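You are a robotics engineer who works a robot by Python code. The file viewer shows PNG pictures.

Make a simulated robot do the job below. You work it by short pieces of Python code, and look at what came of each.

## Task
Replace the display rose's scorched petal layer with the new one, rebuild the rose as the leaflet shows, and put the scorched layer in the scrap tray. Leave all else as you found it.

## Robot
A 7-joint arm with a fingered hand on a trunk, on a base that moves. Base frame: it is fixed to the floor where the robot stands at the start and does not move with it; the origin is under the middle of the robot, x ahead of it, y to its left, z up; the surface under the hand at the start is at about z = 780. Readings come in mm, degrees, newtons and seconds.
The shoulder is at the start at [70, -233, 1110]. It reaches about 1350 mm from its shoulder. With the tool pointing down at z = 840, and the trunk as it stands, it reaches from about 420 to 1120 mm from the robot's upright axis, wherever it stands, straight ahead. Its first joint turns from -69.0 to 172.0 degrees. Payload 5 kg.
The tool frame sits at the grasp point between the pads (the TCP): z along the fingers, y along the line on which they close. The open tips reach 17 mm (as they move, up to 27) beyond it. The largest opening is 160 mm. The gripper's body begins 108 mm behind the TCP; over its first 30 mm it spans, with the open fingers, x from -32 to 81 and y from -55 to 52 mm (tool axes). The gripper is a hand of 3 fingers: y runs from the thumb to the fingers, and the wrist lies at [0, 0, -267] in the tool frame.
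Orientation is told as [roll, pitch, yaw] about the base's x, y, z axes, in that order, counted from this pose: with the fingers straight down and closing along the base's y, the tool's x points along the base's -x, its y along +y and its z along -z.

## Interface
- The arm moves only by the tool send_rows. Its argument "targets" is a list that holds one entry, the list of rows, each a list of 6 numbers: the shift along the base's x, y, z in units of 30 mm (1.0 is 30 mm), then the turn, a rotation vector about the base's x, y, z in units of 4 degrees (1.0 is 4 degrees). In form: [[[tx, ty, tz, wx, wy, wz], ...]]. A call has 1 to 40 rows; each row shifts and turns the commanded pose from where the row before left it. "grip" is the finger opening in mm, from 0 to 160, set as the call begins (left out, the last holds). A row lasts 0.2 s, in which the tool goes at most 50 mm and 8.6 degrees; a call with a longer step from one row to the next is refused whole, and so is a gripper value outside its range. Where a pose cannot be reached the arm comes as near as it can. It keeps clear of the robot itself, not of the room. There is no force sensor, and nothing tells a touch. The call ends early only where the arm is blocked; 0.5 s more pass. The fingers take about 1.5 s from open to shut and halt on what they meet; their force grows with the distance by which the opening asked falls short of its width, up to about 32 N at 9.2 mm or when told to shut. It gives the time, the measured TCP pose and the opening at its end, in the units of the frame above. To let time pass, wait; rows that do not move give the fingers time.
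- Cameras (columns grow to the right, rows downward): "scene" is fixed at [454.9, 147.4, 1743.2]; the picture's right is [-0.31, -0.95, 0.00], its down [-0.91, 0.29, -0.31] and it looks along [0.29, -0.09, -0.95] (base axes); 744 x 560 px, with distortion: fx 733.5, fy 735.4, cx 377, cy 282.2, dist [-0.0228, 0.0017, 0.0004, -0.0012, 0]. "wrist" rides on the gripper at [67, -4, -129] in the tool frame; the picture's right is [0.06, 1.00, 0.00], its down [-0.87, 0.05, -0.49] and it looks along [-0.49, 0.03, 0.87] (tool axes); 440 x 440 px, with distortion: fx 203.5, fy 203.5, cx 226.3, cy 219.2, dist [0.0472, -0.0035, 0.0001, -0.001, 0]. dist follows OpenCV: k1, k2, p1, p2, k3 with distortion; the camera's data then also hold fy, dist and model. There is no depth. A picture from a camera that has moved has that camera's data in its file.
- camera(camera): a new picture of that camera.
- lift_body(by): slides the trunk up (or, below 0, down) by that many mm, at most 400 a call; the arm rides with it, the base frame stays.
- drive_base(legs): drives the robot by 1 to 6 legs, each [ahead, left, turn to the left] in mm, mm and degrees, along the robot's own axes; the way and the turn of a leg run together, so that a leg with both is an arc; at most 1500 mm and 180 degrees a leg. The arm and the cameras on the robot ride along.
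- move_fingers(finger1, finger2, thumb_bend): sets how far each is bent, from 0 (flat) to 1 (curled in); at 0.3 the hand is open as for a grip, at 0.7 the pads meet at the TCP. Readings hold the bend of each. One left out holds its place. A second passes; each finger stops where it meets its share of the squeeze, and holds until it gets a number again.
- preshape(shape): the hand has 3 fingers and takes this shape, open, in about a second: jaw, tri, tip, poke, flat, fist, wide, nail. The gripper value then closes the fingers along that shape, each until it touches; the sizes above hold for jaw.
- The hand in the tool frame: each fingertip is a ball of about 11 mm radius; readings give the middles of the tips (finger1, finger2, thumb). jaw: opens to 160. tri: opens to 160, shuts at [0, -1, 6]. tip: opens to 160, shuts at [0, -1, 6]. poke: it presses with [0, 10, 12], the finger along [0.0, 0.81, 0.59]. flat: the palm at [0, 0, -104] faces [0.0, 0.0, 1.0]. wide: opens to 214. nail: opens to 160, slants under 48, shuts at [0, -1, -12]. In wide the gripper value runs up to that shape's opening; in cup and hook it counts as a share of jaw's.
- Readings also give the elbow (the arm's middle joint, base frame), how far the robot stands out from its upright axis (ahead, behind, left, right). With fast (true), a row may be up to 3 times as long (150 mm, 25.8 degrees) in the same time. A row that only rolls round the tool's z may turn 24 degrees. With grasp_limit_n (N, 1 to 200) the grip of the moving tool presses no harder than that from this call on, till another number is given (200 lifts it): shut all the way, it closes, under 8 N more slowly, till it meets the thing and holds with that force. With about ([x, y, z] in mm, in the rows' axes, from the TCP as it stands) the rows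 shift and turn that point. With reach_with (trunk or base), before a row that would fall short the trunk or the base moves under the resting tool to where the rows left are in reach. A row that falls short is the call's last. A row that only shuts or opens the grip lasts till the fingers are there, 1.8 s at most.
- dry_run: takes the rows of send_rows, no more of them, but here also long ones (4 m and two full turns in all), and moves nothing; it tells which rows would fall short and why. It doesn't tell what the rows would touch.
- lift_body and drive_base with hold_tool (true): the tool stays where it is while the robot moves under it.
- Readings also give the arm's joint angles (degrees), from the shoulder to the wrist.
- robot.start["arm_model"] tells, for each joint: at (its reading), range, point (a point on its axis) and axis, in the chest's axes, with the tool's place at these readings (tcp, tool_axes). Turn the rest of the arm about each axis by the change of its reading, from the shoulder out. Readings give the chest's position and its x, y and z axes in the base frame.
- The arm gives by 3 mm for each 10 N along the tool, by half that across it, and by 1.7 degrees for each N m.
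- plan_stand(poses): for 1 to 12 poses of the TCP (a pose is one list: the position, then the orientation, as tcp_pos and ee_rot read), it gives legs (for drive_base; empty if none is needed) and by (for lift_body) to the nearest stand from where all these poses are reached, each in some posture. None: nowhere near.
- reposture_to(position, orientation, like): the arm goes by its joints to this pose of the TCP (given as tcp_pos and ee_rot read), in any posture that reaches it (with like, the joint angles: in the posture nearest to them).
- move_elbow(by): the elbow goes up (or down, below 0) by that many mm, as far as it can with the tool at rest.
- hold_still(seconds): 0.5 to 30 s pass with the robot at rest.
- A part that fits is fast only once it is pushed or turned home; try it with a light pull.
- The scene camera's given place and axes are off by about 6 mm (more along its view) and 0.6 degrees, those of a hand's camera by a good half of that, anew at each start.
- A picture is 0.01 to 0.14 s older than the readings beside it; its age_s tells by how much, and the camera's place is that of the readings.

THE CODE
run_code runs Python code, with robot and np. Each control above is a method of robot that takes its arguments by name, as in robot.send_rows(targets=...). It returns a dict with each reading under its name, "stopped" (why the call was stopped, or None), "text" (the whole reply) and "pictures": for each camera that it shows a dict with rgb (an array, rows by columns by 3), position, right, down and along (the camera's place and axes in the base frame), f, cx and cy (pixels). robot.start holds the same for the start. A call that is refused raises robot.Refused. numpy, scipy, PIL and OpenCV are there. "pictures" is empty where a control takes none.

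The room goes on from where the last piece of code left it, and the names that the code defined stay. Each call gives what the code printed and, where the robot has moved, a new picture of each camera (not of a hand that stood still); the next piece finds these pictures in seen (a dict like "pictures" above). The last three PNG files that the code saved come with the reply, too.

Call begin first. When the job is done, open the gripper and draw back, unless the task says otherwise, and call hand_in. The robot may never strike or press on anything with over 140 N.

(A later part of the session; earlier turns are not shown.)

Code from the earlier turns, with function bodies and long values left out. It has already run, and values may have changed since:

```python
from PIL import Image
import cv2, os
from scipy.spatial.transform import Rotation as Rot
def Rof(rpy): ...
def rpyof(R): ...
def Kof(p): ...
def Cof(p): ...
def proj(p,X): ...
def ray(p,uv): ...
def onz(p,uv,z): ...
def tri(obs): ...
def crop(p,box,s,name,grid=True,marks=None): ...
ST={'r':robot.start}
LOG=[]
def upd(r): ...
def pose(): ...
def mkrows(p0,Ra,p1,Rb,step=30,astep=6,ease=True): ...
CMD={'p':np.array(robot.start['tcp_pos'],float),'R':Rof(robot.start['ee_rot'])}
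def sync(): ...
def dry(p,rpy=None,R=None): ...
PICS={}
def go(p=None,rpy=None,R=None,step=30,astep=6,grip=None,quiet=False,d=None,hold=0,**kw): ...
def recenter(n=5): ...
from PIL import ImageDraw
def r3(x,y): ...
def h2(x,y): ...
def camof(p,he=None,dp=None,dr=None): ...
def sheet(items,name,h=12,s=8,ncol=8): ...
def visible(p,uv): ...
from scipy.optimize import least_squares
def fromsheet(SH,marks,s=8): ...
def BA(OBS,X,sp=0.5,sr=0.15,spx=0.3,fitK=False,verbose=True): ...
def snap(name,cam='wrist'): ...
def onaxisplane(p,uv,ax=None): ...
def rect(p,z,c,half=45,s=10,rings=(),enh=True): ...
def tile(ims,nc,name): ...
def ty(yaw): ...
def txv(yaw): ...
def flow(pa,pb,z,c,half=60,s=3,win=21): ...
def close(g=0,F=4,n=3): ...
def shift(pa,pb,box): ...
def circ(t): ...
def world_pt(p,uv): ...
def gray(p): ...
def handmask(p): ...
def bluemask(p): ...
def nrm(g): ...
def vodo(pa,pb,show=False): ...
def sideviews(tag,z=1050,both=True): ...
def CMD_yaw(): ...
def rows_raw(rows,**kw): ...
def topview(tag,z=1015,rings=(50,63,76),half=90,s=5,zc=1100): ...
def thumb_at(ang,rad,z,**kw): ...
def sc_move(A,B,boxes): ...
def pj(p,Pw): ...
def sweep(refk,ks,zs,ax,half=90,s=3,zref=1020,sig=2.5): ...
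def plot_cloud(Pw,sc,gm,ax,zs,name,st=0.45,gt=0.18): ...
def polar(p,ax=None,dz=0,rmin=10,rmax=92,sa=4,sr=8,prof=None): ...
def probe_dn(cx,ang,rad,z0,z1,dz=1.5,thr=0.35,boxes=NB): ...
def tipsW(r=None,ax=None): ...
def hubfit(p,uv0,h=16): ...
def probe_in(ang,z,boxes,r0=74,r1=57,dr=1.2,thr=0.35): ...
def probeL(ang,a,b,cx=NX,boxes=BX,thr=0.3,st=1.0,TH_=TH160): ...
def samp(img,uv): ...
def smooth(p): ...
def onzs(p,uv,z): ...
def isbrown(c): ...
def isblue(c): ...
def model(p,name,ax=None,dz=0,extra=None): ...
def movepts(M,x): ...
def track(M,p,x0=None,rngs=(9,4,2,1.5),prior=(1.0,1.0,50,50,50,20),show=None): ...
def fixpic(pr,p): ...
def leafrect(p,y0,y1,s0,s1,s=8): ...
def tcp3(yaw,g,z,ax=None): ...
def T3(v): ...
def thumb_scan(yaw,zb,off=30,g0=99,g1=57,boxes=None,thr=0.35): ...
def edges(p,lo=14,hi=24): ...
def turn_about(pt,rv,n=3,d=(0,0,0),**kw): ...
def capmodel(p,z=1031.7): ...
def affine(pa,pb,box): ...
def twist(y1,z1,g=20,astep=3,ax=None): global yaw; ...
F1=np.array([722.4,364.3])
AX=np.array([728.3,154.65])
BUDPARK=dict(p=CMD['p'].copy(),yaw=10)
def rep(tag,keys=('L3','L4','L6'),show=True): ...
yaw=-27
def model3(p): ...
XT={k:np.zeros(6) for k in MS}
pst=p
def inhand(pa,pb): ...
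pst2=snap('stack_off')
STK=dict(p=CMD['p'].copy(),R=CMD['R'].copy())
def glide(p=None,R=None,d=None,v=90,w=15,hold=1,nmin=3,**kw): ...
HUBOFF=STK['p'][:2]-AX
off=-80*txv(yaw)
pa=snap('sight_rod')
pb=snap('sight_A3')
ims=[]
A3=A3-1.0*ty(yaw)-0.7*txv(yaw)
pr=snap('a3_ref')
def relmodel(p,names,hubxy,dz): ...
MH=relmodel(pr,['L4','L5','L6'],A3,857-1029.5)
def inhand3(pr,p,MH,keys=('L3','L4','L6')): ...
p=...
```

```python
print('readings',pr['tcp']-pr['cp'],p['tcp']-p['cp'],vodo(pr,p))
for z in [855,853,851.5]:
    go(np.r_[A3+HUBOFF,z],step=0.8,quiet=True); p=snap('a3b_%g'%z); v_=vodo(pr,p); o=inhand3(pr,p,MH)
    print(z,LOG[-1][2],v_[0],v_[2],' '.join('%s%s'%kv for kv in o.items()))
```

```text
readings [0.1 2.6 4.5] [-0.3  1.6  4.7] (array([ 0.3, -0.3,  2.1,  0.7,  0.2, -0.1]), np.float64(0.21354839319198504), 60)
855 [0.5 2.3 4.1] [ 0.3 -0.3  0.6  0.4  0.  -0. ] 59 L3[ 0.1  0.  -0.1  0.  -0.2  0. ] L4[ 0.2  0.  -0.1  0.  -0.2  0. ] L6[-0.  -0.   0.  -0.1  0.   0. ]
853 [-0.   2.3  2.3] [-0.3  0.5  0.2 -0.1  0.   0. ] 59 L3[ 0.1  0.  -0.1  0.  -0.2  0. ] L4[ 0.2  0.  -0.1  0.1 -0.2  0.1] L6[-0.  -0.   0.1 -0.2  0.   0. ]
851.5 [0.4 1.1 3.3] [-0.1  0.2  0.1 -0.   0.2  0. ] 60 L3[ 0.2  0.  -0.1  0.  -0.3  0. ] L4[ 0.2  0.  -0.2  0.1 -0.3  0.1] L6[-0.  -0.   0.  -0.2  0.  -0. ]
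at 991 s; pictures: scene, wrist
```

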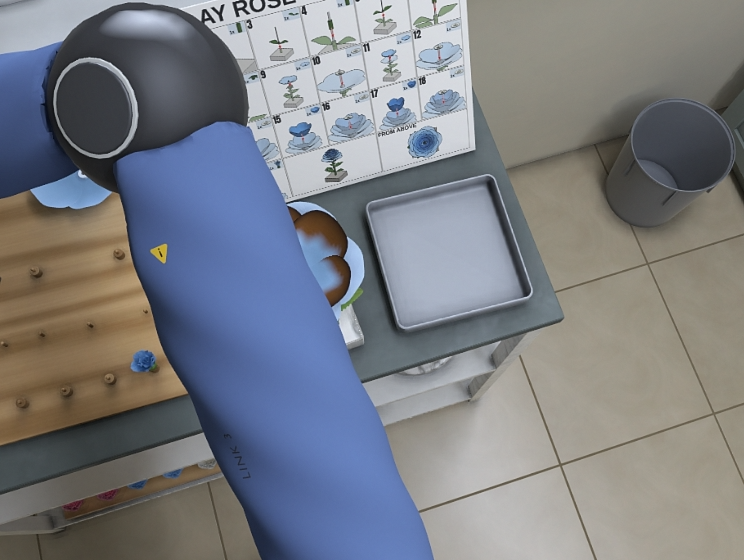

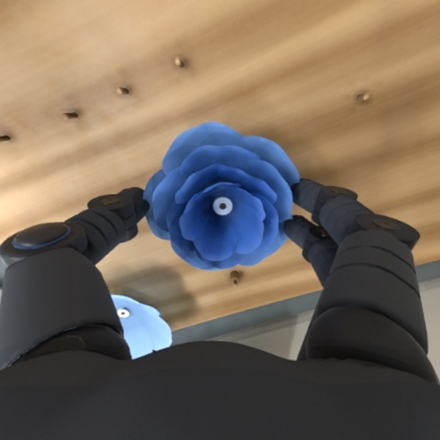

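```python
L=LOG[-260:]
for i in range(0,len(L),8):
    b=L[i:i+8]; print(i,np.mean([l[0] for l in b],0).round(0),'yaw %.0f'%rpyof(b[-1][1])[2],'err',np.mean([l[2] for l in b],0),np.mean([l[3] for l in b],0))
print([(k,(PICS[k]['tcp']-PICS[k]['cp']).round(1).tolist()) for k in ['tc_h','tc_i','tc_j','tc_k','sight_rod','sight_A3']])
for k in ['tc_i','tc_j','tc_k']: print(k,vodo(PICS['tc_h'],PICS[k])[0])
```

```text
0 [1024.  404.  842.] yaw -2 err [-0.  -0.9 -0.5] [-0.1  0.1 -0.2]
8 [1024.  404.  837.] yaw -2 err [ 0.1 -0.4 -0.5] [-0.1  0.1 -0.2]
16 [1024.  404.  832.] yaw -2 err [-0.1 -0.7 -0.8] [-0.1  0.1 -0.2]
24 [1024.  407.  846.] yaw -2 err [-0.2 -0.5 -0.5] [-0.1  0.1 -0.2]
32 [1024.  411.  851.] yaw -2 err [-0.4 -1.2 -0.7] [-0.1  0.1 -0.2]
40 [1024.  417.  854.] yaw -2 err [-0.8 -0.7 -0.4] [-0.1  0.1 -0.2]
48 [1025.  422.  855.] yaw -2 err [-0.2  0.  -0.6] [-0.1  0.1 -0.2]
56 [1025.  426.  855.] yaw -2 err [-0.1 -0.5 -0.6] [-0.1  0.1 -0.2]
64 [1025.  429.  857.] yaw -2 err [ 0.1 -0.4 -0.5] [-0.1  0.1 -0.2]
72 [ 779.  189. 1067.] yaw -30 err [ 0.1  0.2 -0.5] [-0.2  0.2  0.1]
80 [ 729.  157. 1007.] yaw -30 err [ 0.4 -0.4 -0.1] [-0.1  0.2  0.3]
88 [ 729.  156. 1050.] yaw -24 err [0.5 0.1 0.4] [-0.1  0.2  0.3]
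96 [ 728.  153. 1066.] yaw -4 err [ 0.8 -0.9  1.8] [-0.2  0.2  0. ]
104 [ 729.  153. 1066.] yaw 13 err [-0.3 -0.2 -0.3] [-0.2  0.  -0.1]
112 [ 729.  152. 1072.] yaw 13 err [-0.5  0.  -0.7] [ 0.   0.1 -0. ]
120 [ 723.  180. 1081.] yaw 13 err [-0.3  1.1  0.1] [-0.   0.1  0. ]
128 [ 722.  184. 1081.] yaw 13 err [-0.1  0.5  0.6] [-0.   0.1  0. ]
136 [ 722.  184. 1076.] yaw 13 err [-0.1 -0.2 -0. ] [-0.   0.1  0. ]
144 [ 722.  184. 1075.] yaw 13 err [-0.4 -0.7  0.1] [-0.   0.1  0. ]
152 [ 732.  167. 1063.] yaw 55 err [-0.  -0.5  0.5] [ 0.  -0.2 -0.1]
160 [ 726.  155. 1006.] yaw 55 err [-0.5 -0.1  0.6] [ 0.1 -0.4 -0.2]
168 [ 726.  154. 1011.] yaw 55 err [-0.1 -0.5  0.3] [ 0.  -0.5 -0.1]
176 [ 730.   76. 1062.] yaw 90 err [-0.1 -0.7  0.3] [ 0.  -0.4 -0.2]
184 [ 729.  153. 1078.] yaw 10 err [ 0.3 -0.8  0. ] [-0.3 -0.2 -0.1]
192 [ 730.  156. 1079.] yaw 135 err [ 0.4 -0.   1.3] [ 0.4 -0.2  0.2]
200 [ 730.  155. 1100.] yaw -10 err [ 0.5 -0.3  1.4] [ 0.2 -0.1  0.1]
208 [724. 313. 976.] yaw 10 err [0.3 0.6 2.2] [0.  0.1 0.1]
216 [722. 363. 861.] yaw 10 err [-0.   0.5  2.2] [-0.1  0.1 -0.1]
224 [723. 362. 843.] yaw 10 err [0.4 0.3 2.1] [-0.1  0.1 -0.2]
232 [ 741.  258. 1018.] yaw -27 err [-0.2  0.5  1.4] [-0.2  0.  -0. ]
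240 [ 727.  153. 1030.] yaw -27 err [0.1 0.6 1.4] [-0.3  0.1 -0. ]
248 [ 728.  152. 1054.] yaw -27 err [0.2 0.3 1.5] [-0.4  0.   0. ]
256 [914. 586. 853.] yaw -27 err [0.1 1.8 3.6] [-0.   0.  -0.1]
[('tc_h', [0.9, 0.3, -1.9]), ('tc_i', [0.2, 1.5, -1.1]), ('tc_j', [0.4, -0.1, 1.3]), ('tc_k', [-0.4, 0.3, 1.2]), ('sight_rod', [-0.1, 0.0, 3.3]), ('sight_A3', [-0.4, 1.8, 2.8])]
tc_i [-0.6 -0.3  0.2 -0.1  0.1 -0.3]
tc_j [-1.2 -1.4  1.5 -0.1  0.1 -0.1]
tc_k [-1.4 -0.1  3.2 -0.2 -0.   0. ]
at 991 s; pictures: none, as the robot has not moved
```

```python
for z in [849.5,848,846.5,845,843.5,842.5,841.5,840.5,839.5]:
    go(np.r_[A3+HUBOFF,z],step=0.8,quiet=True); p=snap('a3_%g'%z); e=vodo(pr,p)[0]; o=inhand3(pr,p,MH)
    print(z,ST['r']['opening'],LOG[-1][2],e[:3],' '.join('%s%s'%kv for kv in o.items()))
    if o['L3'][2]>0.4 or o['L6'][2]>0.6 or np.abs(o['L3'][3:5]).max()>1.5: break
crop(p,(110,80,330,300),4,'a.png')
```

```text
849.5 104.5 [0.8 3.  3.4] [ 0.1 -0.4 -0.8] L3[ 0.2 -0.  -0.2 -0.  -0.3  0. ] L4[ 0.2  0.  -0.1  0.  -0.3  0. ] L6[-0.  -0.   0.1 -0.2  0.  -0. ]
848 104.5 [-0.   2.1  3.2] [-0.4  0.3 -0.5] L3[ 0.2  0.  -0.1  0.  -0.2 -0. ] L4[ 0.2  0.1 -0.2  0.1 -0.3  0.1] L6[-0.   0.   0.1 -0.1 -0.  -0. ]
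846.5 104.5 [0.5 1.  3.3] [-0.3  0.3  0.4] L3[ 0.1  0.  -0.1  0.1 -0.2 -0. ] L4[ 0.2  0.1 -0.1  0.1 -0.2  0. ] L6[-0.   0.   0.  -0.1  0.  -0. ]
845 104.5 [-1.5  0.6  2. ] [-0.   0.1 -0.7] L3[-0.5  0.2  0.1  0.3  0.9 -0.2] L4[-0.3  0.2  0.2  0.2  1.3 -0.2] L6[ 0.5  0.5 -0.2  0.7  0.4 -0.1]
843.5 104.5 [-0.8  1.4  2.1] [ 0.1 -0.2 -0.2] L3[-0.6  0.4  0.2  0.5  1.  -0.3] L4[-0.5  0.2  0.3  0.2  1.6 -0.2] L6[ 0.7  0.7 -0.3  1.   0.5 -0.2]
842.5 104.5 [-0.2  1.5  3.3] [ 0.4 -0.1 -0.4] L3[-0.6  0.3  0.3  0.5  1.1 -0.3] L4[-0.5  0.2  0.4  0.1  1.7 -0.2] L6[ 0.7  0.6 -0.3  0.9  0.6 -0.1]
841.5 104.5 [-0.2  2.5  2.8] [ 0.2 -0.1  0.1] L3[-0.6  0.4  0.2  0.4  1.  -0.2] L4[-0.6  0.3  0.4  0.3  1.4 -0.3] L6[ 0.2  0.5 -0.   0.8  0.7  0. ]
840.5 104.5 [ 0.2 -0.5  2.5] [ 0.2 -0.2 -0.3] L3[-0.6  0.2  0.5  0.5  1.2 -0.2] L4[-0.6  0.2  0.5  0.2  1.6 -0.3] L6[ 0.6  0.5 -0.1  0.8  0.4 -0.3]
at 997 s; pictures: scene, wrist, a.png
```

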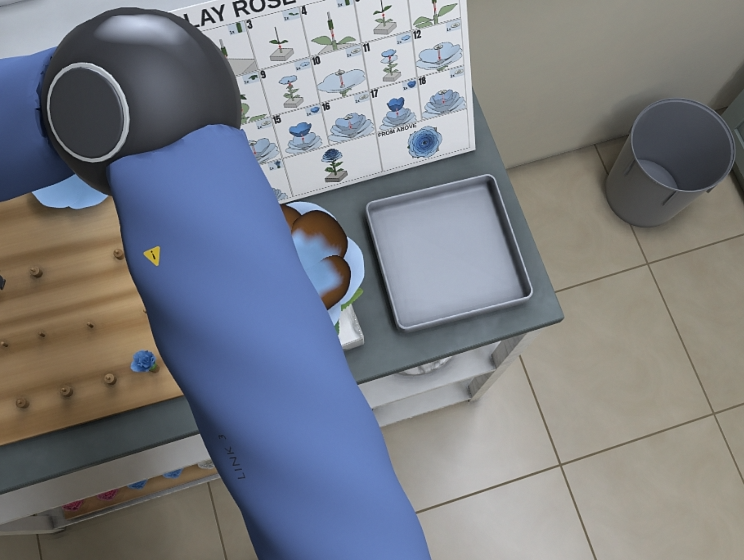

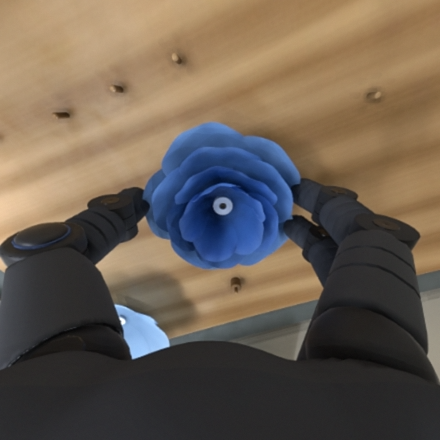

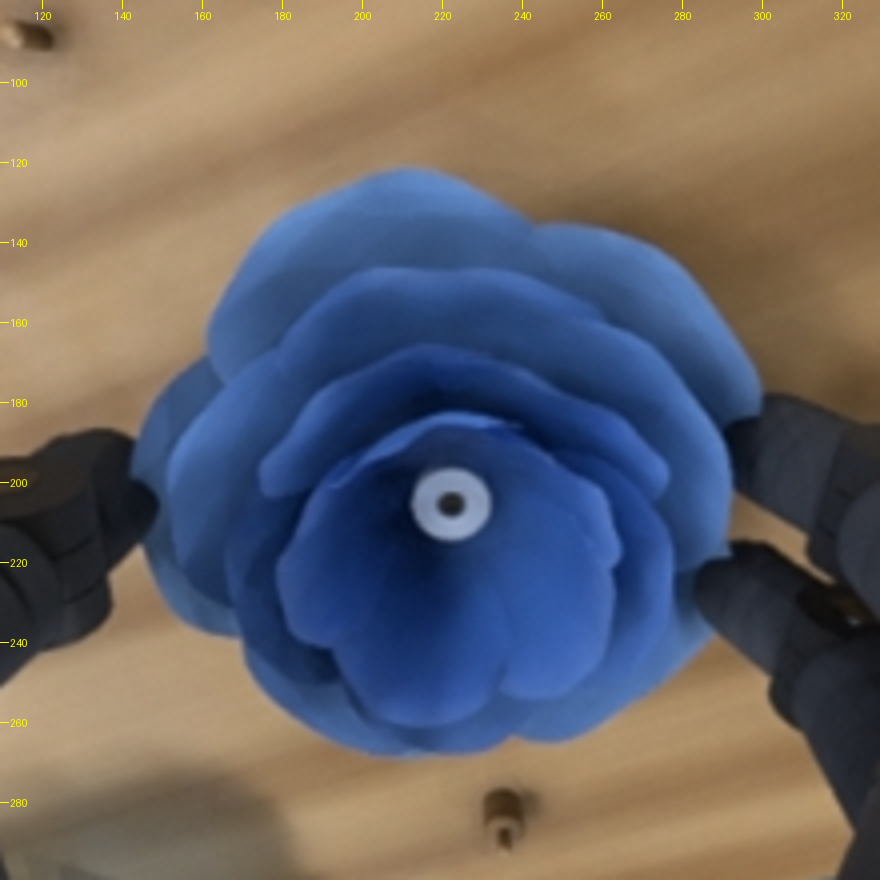

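```python
Rz=Rot.from_euler('z',yaw,degrees=True); A3=A3+Rz.apply([-0.5,0.25,0])[:2]
for z in [839.7,838.9,838.1,837.3,836.5]:
    go(np.r_[A3+HUBOFF,z],step=0.8,quiet=True); p=snap('a3_%g'%z); e=vodo(pr,p)[0]; o=inhand3(pr,p,MH)
    print(z,ST['r']['opening'],LOG[-1][2],e[:3],' '.join('%s%s'%kv for kv in o.items()))
    if o['L3'][2]>0.7 or o['L6'][2]>0.4 or np.abs(o['L3'][3:5]).max()>2 or e[2]>0.6: break
```

```text
839.7 104.4 [-0.1  1.1  3.1] [ 0.2 -0.1 -0.3] L3[-0.4  0.1  0.8  0.3  1.  -0.2] L4[-0.5  0.   0.9  0.2  1.4 -0.2] L6[ 0.5  0.4  0.4  0.9  0.3 -0.1]
at 998 s; pictures: scene, wrist
```

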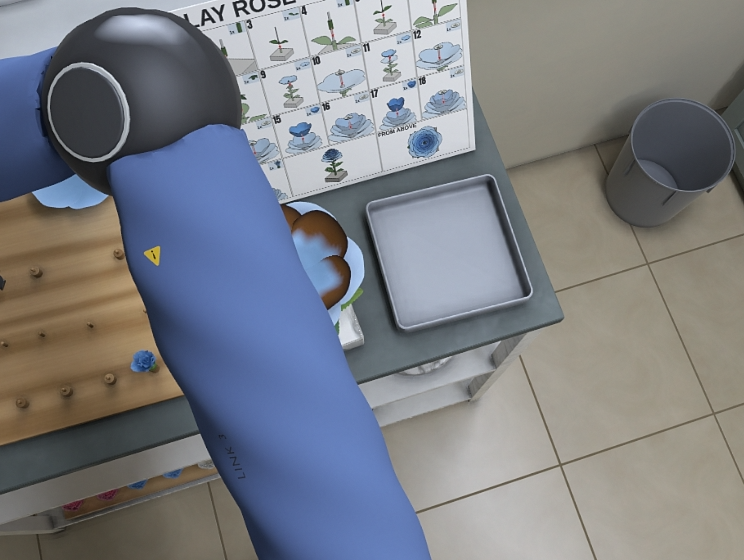

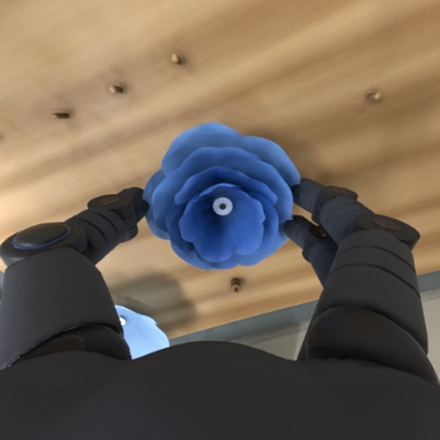

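```python
pg3=snap('a3_seat'); print('mean reading err',np.mean([l[2] for l in LOG[-10:]],0))
for g in [108,114,122]:
    go(grip=g,hold=4,quiet=True); p=snap('a3_o%d'%g); o=inhand3(pr,p,MH,('L3','L4','L5','L6')); print(g,ST['r']['opening'],' '.join('%s%s'%kv for kv in o.items()))
robot.hold_still(seconds=2); p=snap('a3_open'); o=inhand3(pr,p,MH,('L3','L4','L5','L6')); print(' '.join('%s%s'%kv for kv in o.items()))
crop(p,(110,80,330,300),4,'a.png')
```

```text
mean reading err [-0.1  1.4  2.9]
108 108.2 L3[-0.3  0.5  1.5  0.8  0.8  0.3] L4[-0.4  0.5  1.6  0.8  1.3  0.1] L5[0.  0.5 1.6 1.1 1.1 0.5] L6[0.8 0.7 0.9 1.7 0.2 0.6]
114 112.1 L3[-0.3  0.5  1.5  0.7  0.8  0.3] L4[-0.4  0.4  1.6  0.8  1.3  0.1] L5[0.  0.5 1.5 1.1 1.2 0.4] L6[0.7 0.6 1.  1.7 0.3 0.6]
122 117.5 L3[-0.2  0.6  1.3  0.7  0.7  0.3] L4[-0.4  0.5  1.6  0.8  1.3  0.1] L5[0.  0.5 1.5 1.1 1.1 0.5] L6[0.7 0.6 1.  1.6 0.3 0.6]
L3[-0.2  0.5  1.3  0.6  0.6  0.3] L4[-0.3  0.4  1.5  0.8  1.2  0.1] L5[-0.   0.4  1.6  1.1  1.2  0.4] L6[0.8 0.7 0.8 1.6 0.2 0.6]
at 1009 s; pictures: scene, wrist, a.png
```

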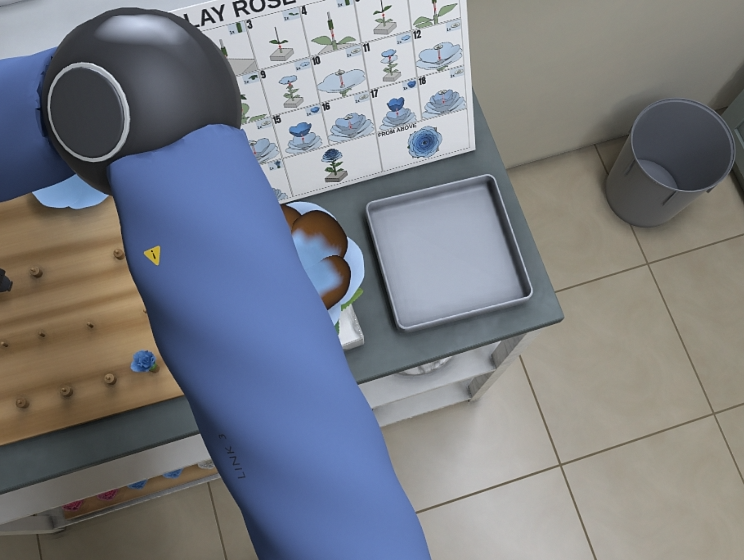

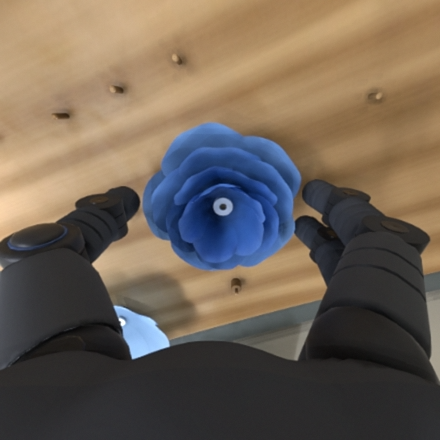

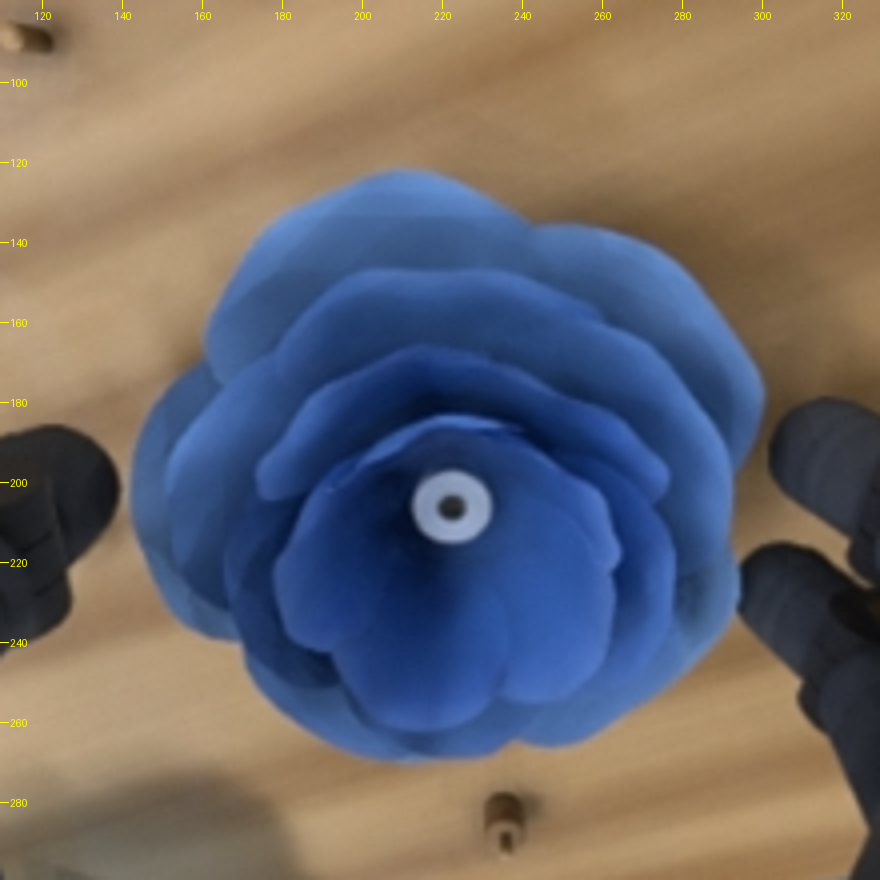

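```python
BIAS=np.array([0,-0.4,-0.6])
def recenter(n=8,quiet=False):
    e=np.mean([l[2] for l in LOG[-n:]],0)-BIAS; er=np.mean([l[3] for l in LOG[-n:]],0)
    CMD['p']=CMD['p']+e
    for i in range(1,min(n*3,len(LOG))+1): l=LOG[-i]; LOG[-i]=(l[0],l[1],l[2]-e,l[3])
    if not quiet: print('recentered',e,'rot err',er)
    return e
e=np.array([-0.1,1.8,3.5]); CMD['p']=CMD['p']+e; LOG.clear()
A3=A3+e[:2]; STKPARK=dict(p=CMD['p'].copy(),R=CMD['R'].copy(),pic=PICS['a3_open'],MH=MH,pr=pr)
BUDPARK['p']=BUDPARK['p']+np.array([0.3,0.7,2.7]); F1=F1+np.array([0.3,0.7])
go(grip=132,grasp_limit_n=200,hold=3,quiet=True)
go(d=[0,0,40],step=6,quiet=True); go(d=[0,0,60],step=20,quiet=True); go([CMD['p'][0],CMD['p'][1],1135],step=35,quiet=True)
go([790,155,1135],[0,0,0],step=40,grip=160,quiet=True); go([790,155,1110],hold=1,quiet=True); a=snap('tc_l')
go([731,155,1085],hold=1,quiet=True); b=snap('s2_a')
go([731,155,1085],[0,0,90],astep=8,quiet=True)
go([731,150,1060],[0,-28,90],hold=1,quiet=True); c_=snap('s2_b')
go([731,160,1075],[0,-50,90],hold=1,quiet=True); d_=snap('s2_c')
print([l[2] for l in LOG[-6:]])
ims=[]
for p in (a,b,c_,d_):
    uv=proj(p,np.array([np.r_[AX,z_] for z_ in (981.5,986,1033)])); u,v=uv[1].astype(int); ims.append(crop(p,(u-45,v-35,u+45,v+55),9,None,marks=uv))
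tile(ims,2,'a.png')
```

```text
[array([ 0.4, -0.9, -1.7]), array([ 1.6,  0.8, -1.1]), array([1.4, 0.2, 0.3]), array([ 1.5, -0.2,  0. ]), array([ 0.4, -0.6, -0.7]), array([ 0.8, -1.1, -1.1])]
at 1027 s; pictures: scene, wrist, a.png
```

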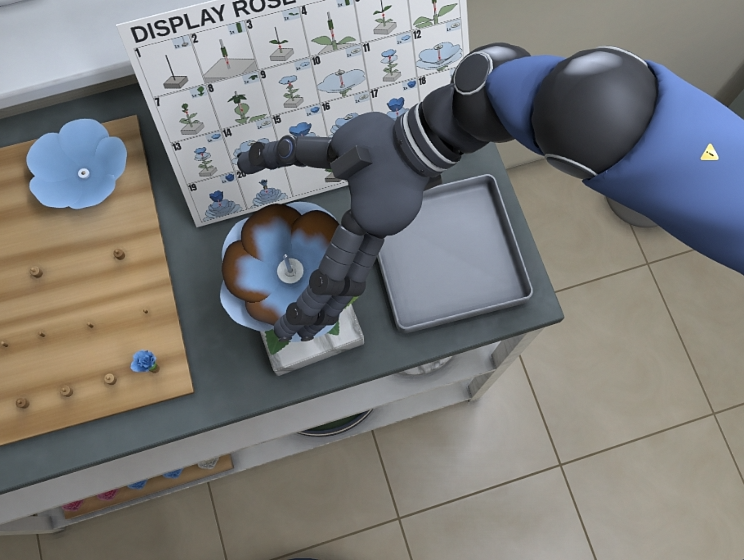

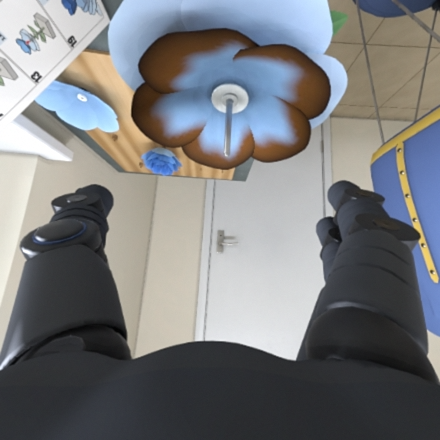

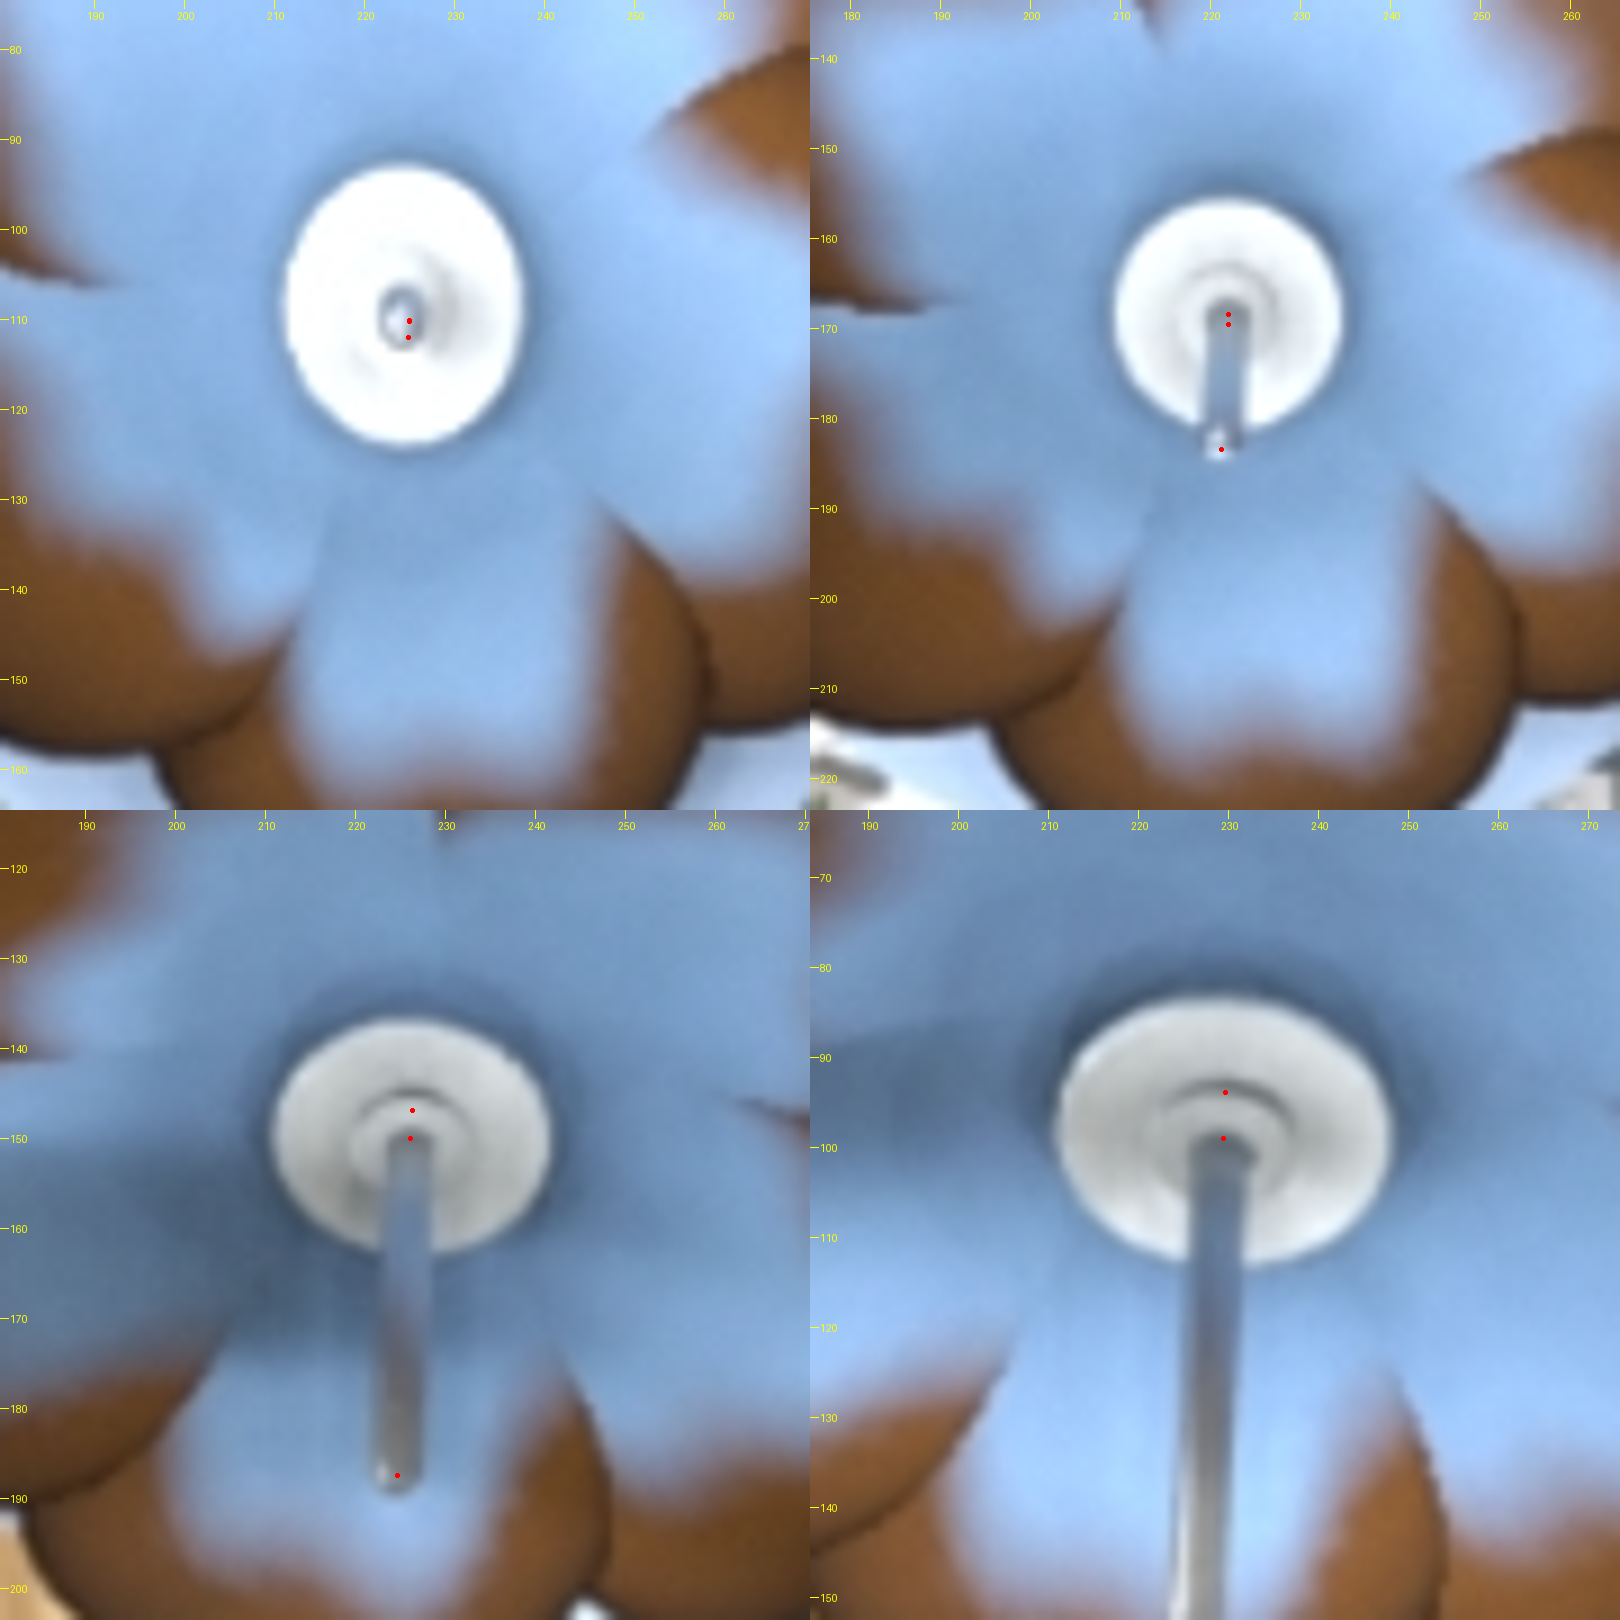

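```python
V=[a,b,c_,d_]
for z in [1062,1048]:
    go([731,185,z],[0,-55,90],step=10,hold=1,quiet=True); V.append(snap('s2_%d'%z))
def ringfit(V,r0,z0,sign=1,rng=2.5):
    x=np.array([AX[0],AX[1],z0,r0]); th=np.radians(np.arange(0,360,6))
    for it in range(3):
        obs=[]
        for p in V:
            P=lambda x,dr=0: proj(p,np.c_[x[0]+(x[3]+dr)*np.cos(th),x[1]+(x[3]+dr)*np.sin(th),x[2]+0*th])
            uv=P(x); tg=np.roll(uv,-1,0)-np.roll(uv,1,0); n=np.c_[tg[:,1],-tg[:,0]]; n/=np.linalg.norm(n,axis=1)[:,None]; n*=np.sign(((P(x,1)-uv)*n).sum(1))[:,None]
            ss=np.arange(-rng-1,rng+1.01,0.2); a_=samp(p['rgb'].astype(np.float32),uv[:,None]+ss[None,:,None]*n[:,None])[...,0]
            g=-(a_[:,5:]-a_[:,:-5])*sign; j=g.argmax(1); ok=g.max(1)>25; s_=(ss[j]+ss[j+5])/2; obs.append((p,uv+s_[:,None]*n,n,ok))
        def f(y):
            return np.concatenate([((proj(p,np.c_[y[0]+y[3]*np.cos(th),y[1]+y[3]*np.sin(th),y[2]+0*th])-t)*n).sum(1)[ok] for p,t,n,ok in obs])
        s=least_squares(f,x,loss='cauchy',f_scale=0.4); x=s.x
    return x,np.median(np.abs(s.fun))
x,m=ringfit(V,13.5,985,rng=4); print(x,m)
for p in V: print(ringfit([p],x[3],x[2])[0])
ims=[]
for p in V[-2:]:
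    uv=proj(p,np.array([np.r_[x[:2],z_] for z_ in (975,980,985,990)])); u,v=uv[2].astype(int); ims.append(crop(p,(u-50,v-35,u+50,v+35),9,None,marks=uv))
tile(ims,2,'a.png'); crop(V[-1],(60,0,400,260),4,'b.png')
```

```text
[728.3 154.7 986.5  14.8] 0.4827583808850814
[ 723.3  154.5 1142.     5.8]
[1046.9  153.3 -150.5   85.6]
[  629.5  4384.4 -4232.7   494.5]
[719.  626.4 582.3  63.6]
[ 703.  1439.4  -43.9  172.7]
[728.5 145.4 992.8  13.7]
at 1029 s; pictures: scene, wrist, a.png, b.png
```

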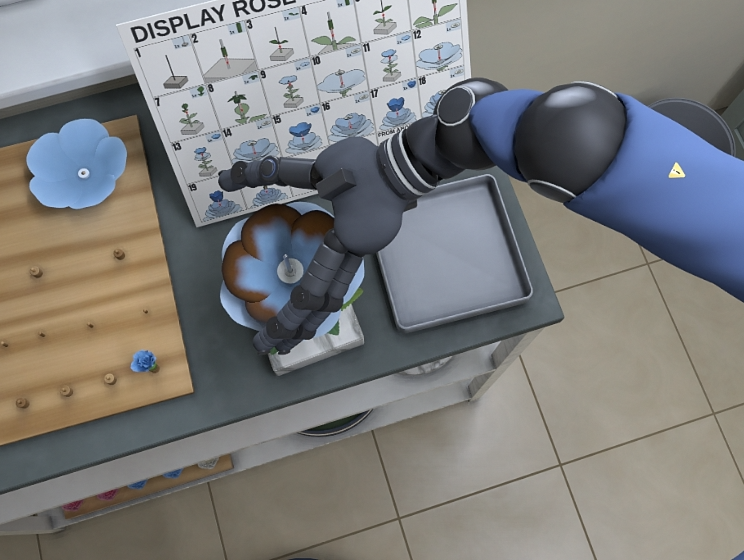

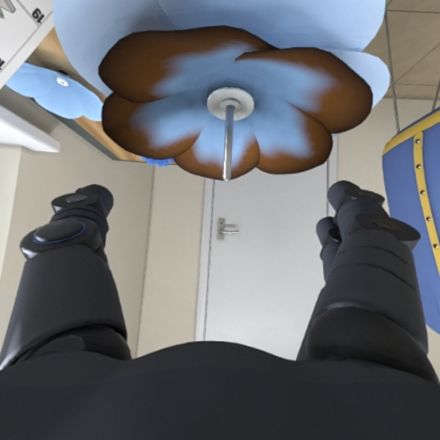

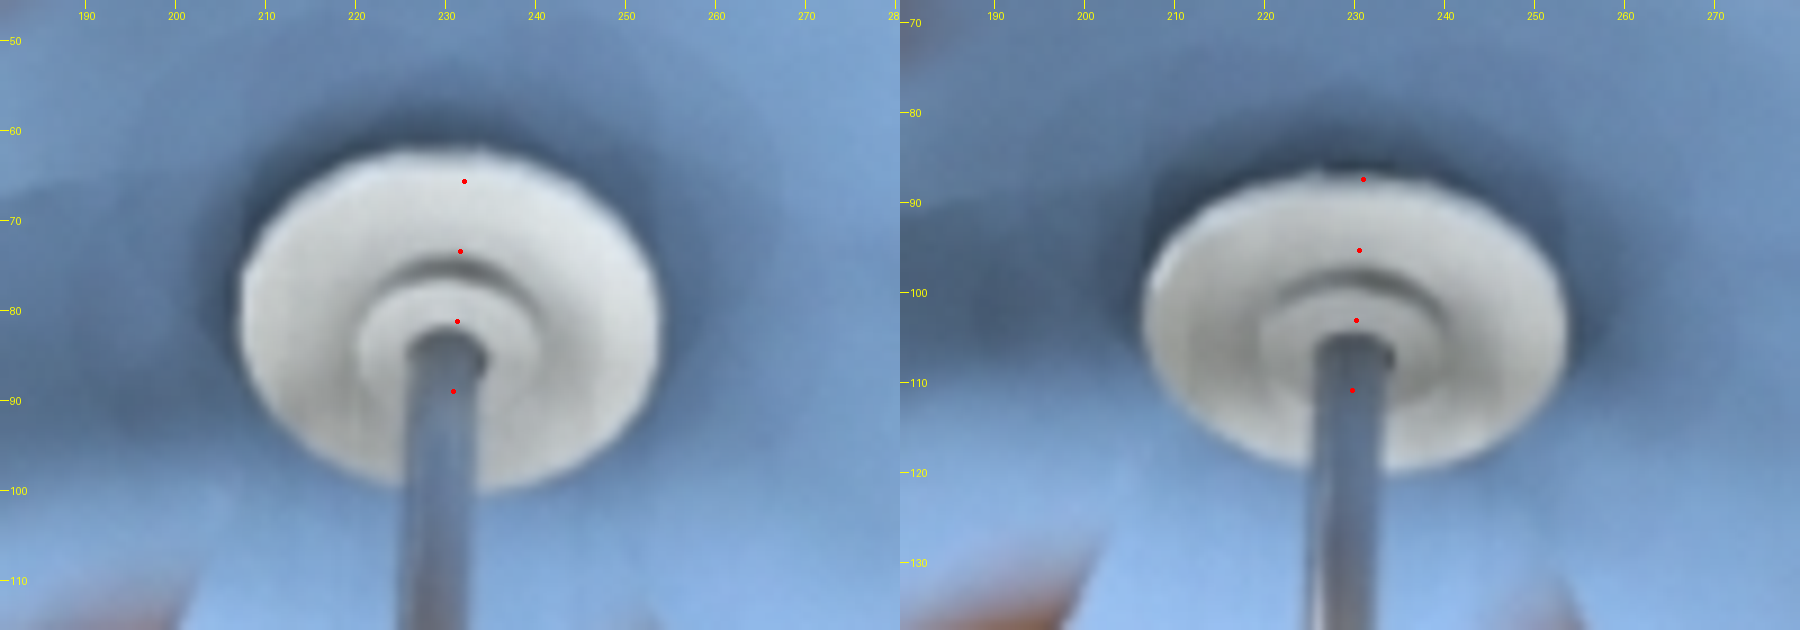

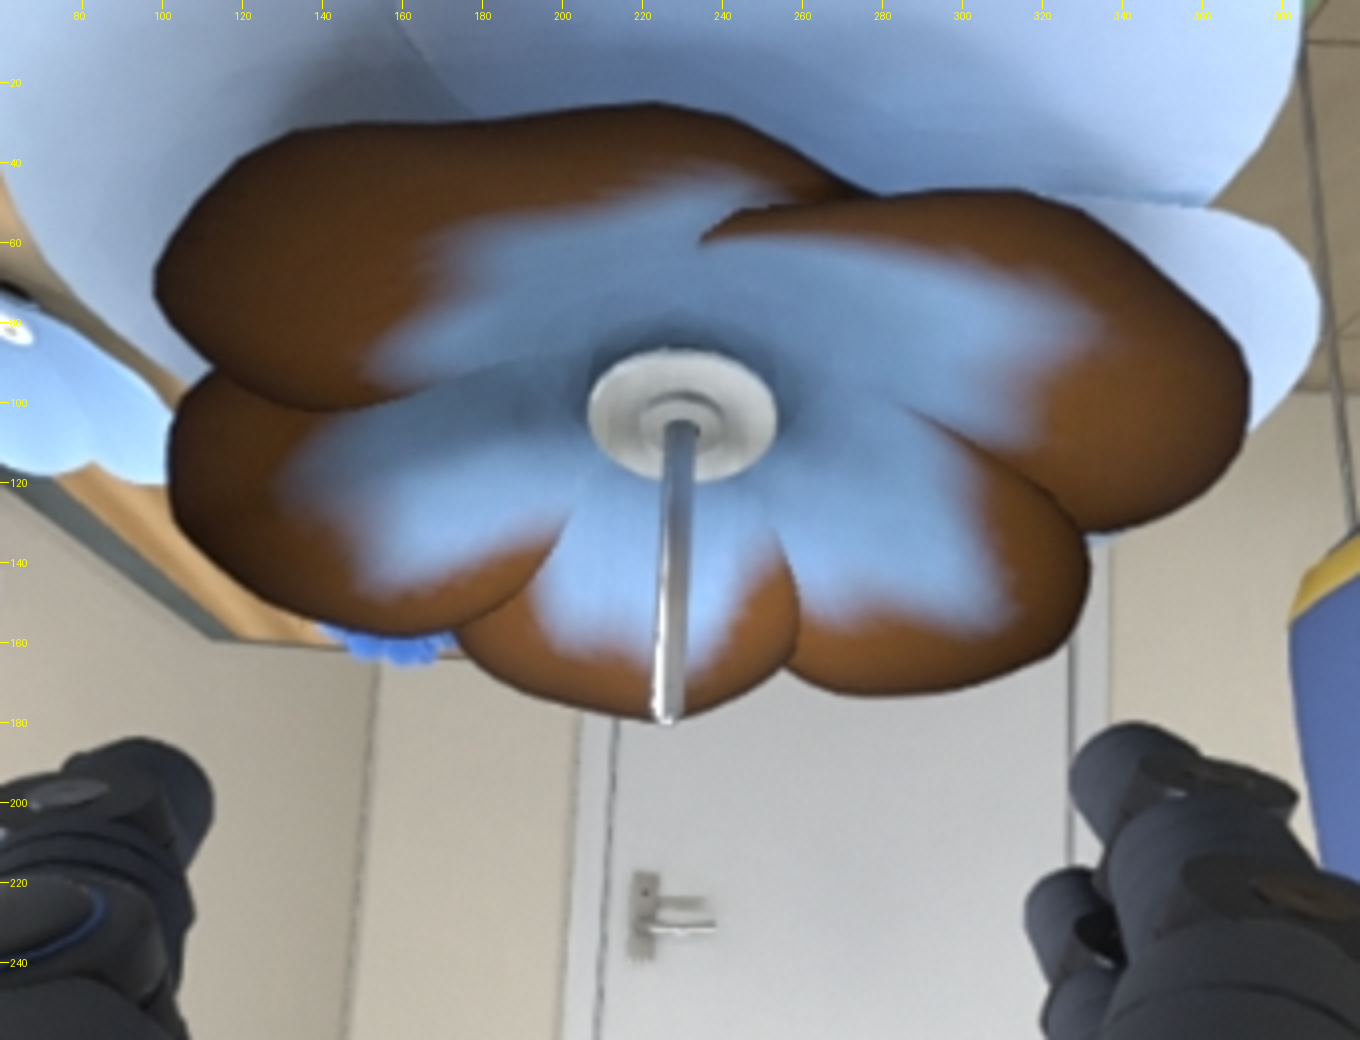

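```python
def toolrect(p,xt,y0,y1,z0,z1,s=12):
    ys=np.arange(y0,y1,1/s); zs=np.arange(z0,z1,1/s)
    Pt=np.dstack([xt+0*ys[None,:]+0*zs[:,None],ys[None,:]+0*zs[:,None],zs[:,None]+0*ys[None,:]])
    Pw=p['cp']+Pt@p['cR'].T; uv=pj(p,Pw).astype(np.float32)
    a=cv2.remap(p['rgb'],uv[...,0],uv[...,1],cv2.INTER_CUBIC); a=np.clip((a/255.)**0.7*255,0,255).astype(np.uint8)
    im=Image.fromarray(a); d=ImageDraw.Draw(im)
    for y in range(int(y0),int(y1),5):
        for z in range(int(z0),int(z1),5): d.point([((y-y0)*s,(z-z0)*s),((y-y0)*s+1,(z-z0)*s)],fill=(255,255,0))
        d.text(((y-y0)*s,2),str(y),fill=(255,255,0))
    for z in range(int(z0),int(z1),5): d.text((2,(z-z0)*s),str(z),fill=(255,255,0))
    for t in p['tips']:
        if abs(t[0]-xt)<5: d.ellipse([(t[1]-11-y0)*s,(t[2]-11-z0)*s,(t[1]+11-y0)*s,(t[2]+11-z0)*s],outline=(255,0,0))
    return im
for k in ['side_jaw_28','side_nail_25']:
    p=PICS[k]; print(p['cR'].T@(p['position']-p['cp']))
tile([toolrect(PICS['side_jaw_28'],0,-65,-5,-35,25),toolrect(PICS['side_jaw_28'],15,5,65,-35,25),toolrect(PICS['side_nail_25'],0,-65,-5,-45,15),toolrect(PICS['side_nail_25'],15,5,65,-45,15)],2,'a.png')
```

```text
[-380.    0.    0.]
[-380.    0.    0.]
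at 1029 s; pictures: a.png
```

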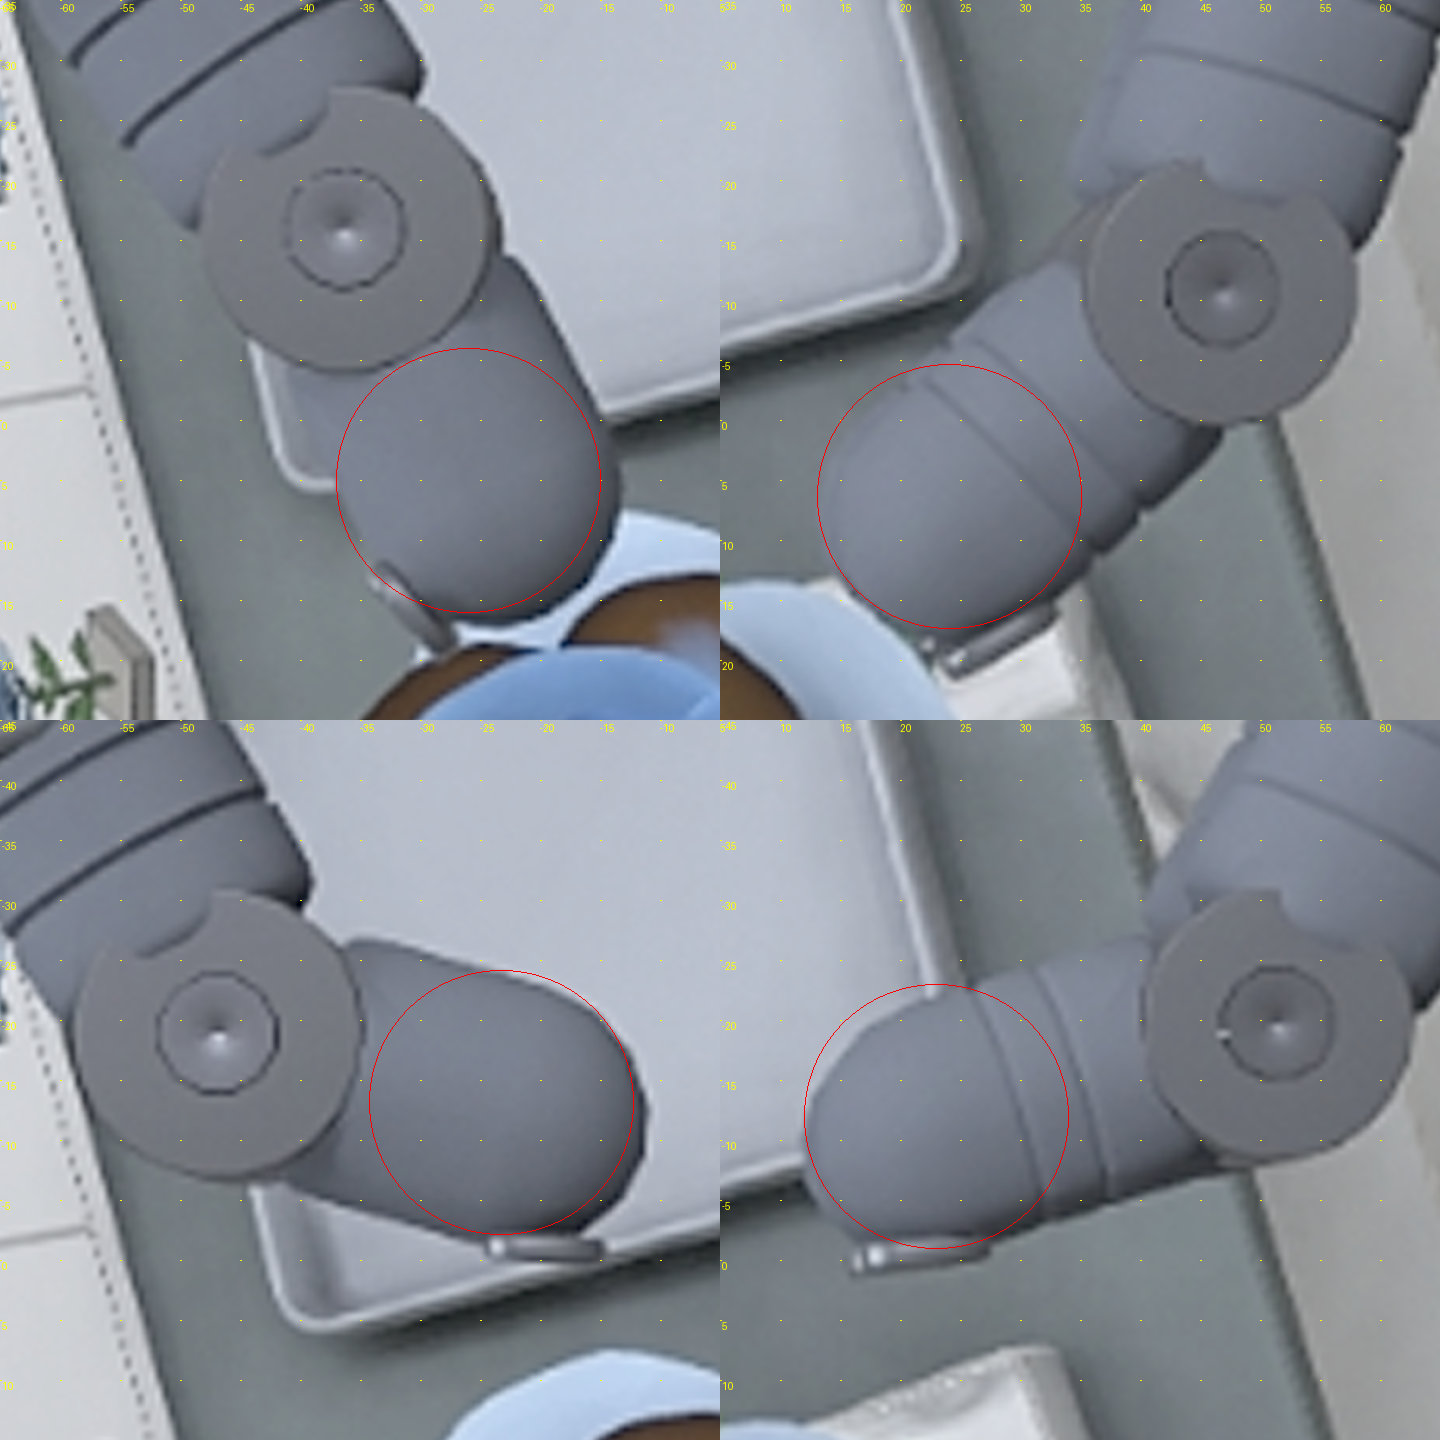

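```python
go([731,160,1090],[0,-30,90],step=15,quiet=True); yaw=21; c=AX-3.5*ty(yaw)
go([c[0],c[1],1090],[0,0,yaw],astep=7,grip=142,hold=2,quiet=True)
for z in [1060,1040,1030,1022]: go([c[0],c[1],z],step=10,quiet=True)
recenter(5); go([c[0],c[1],1018],step=3,hold=1,quiet=True)
pref=snap('l2_ref'); MS={'L2':model(pref,'L2'),'L1':model(pref,'L1',extra=lambda uv,ci,co: (ci.min(-1)>120)&~isbrown(co))}; XT={k:np.zeros(6) for k in MS}
go([c[0],c[1],1012.5],step=2,hold=1,quiet=True); rep('l2_dn',('L2','L1'))
for g in [134,130,126,122,118]:
    r=go(grip=g,grasp_limit_n=2,hold=7,quiet=True); p=rep('l2_%d'%g,('L2','L1'))
    if (r['opening']>g+2.5 and g<134) or np.abs(XT['L2'][3:5]).max()>2.5: break
crop(p,(90,70,350,310),3.5,'a.png',marks=MS['L2']['uv'][::4])
```

```text
recentered [ 0.9 -0.2 -0.4] rot err [ 0.1 -0.1  0.1]
l2_dn z 1012.5 op 139.6 vo [ 0.4 -0.1  0.2] r [79.1 78.6 86.5] | L2 d[0.3 0.1 0.1] t[ 0.  0. -0.] 97% | L1 d[0.3 0.1 0.4] t[ 0.4  0.3 -0.1] 95%
l2_134 z 1012.5 op 134.8 vo [0.2 0.3 0.1] r [75.1 74.8 82.2] | L2 d[0.3 0.2 0.3] t[-0.   0.1 -0. ] 95% | L1 d[0.3 0.1 0.6] t[ 0.3  0.3 -0.1] 93%
l2_130 z 1012.5 op 130.0 vo [0.2 0.3 0. ] r [73.6 72.9 80.1] | L2 d[0.2 0.3 0.3] t[0.1 0.2 0.5] 93% | L1 d[ 0.3 -0.   0.4] t[0.3 0.3 0.1] 94%
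l2_126 z 1012.5 op 126.0 vo [ 0.2  0.2 -0. ] r [71.4 72.4 79. ] | L2 d[0.3 0.8 0.7] t[0.1 0.9 0.9] 91% | L1 d[0.2 0.2 0.6] t[0.3 0.3 0.3] 90%
l2_122 z 1012.5 op 125.8 vo [ 0.   0.  -0.2] r [71.4 72.1 77.4] | L2 d[0.2 0.7 0.6] t[0.  1.3 1.1] 92% | L1 d[0.1 0.1 0.3] t[0.3 0.2 0.4] 88%
at 1046 s; pictures: scene, wrist, a.png
```

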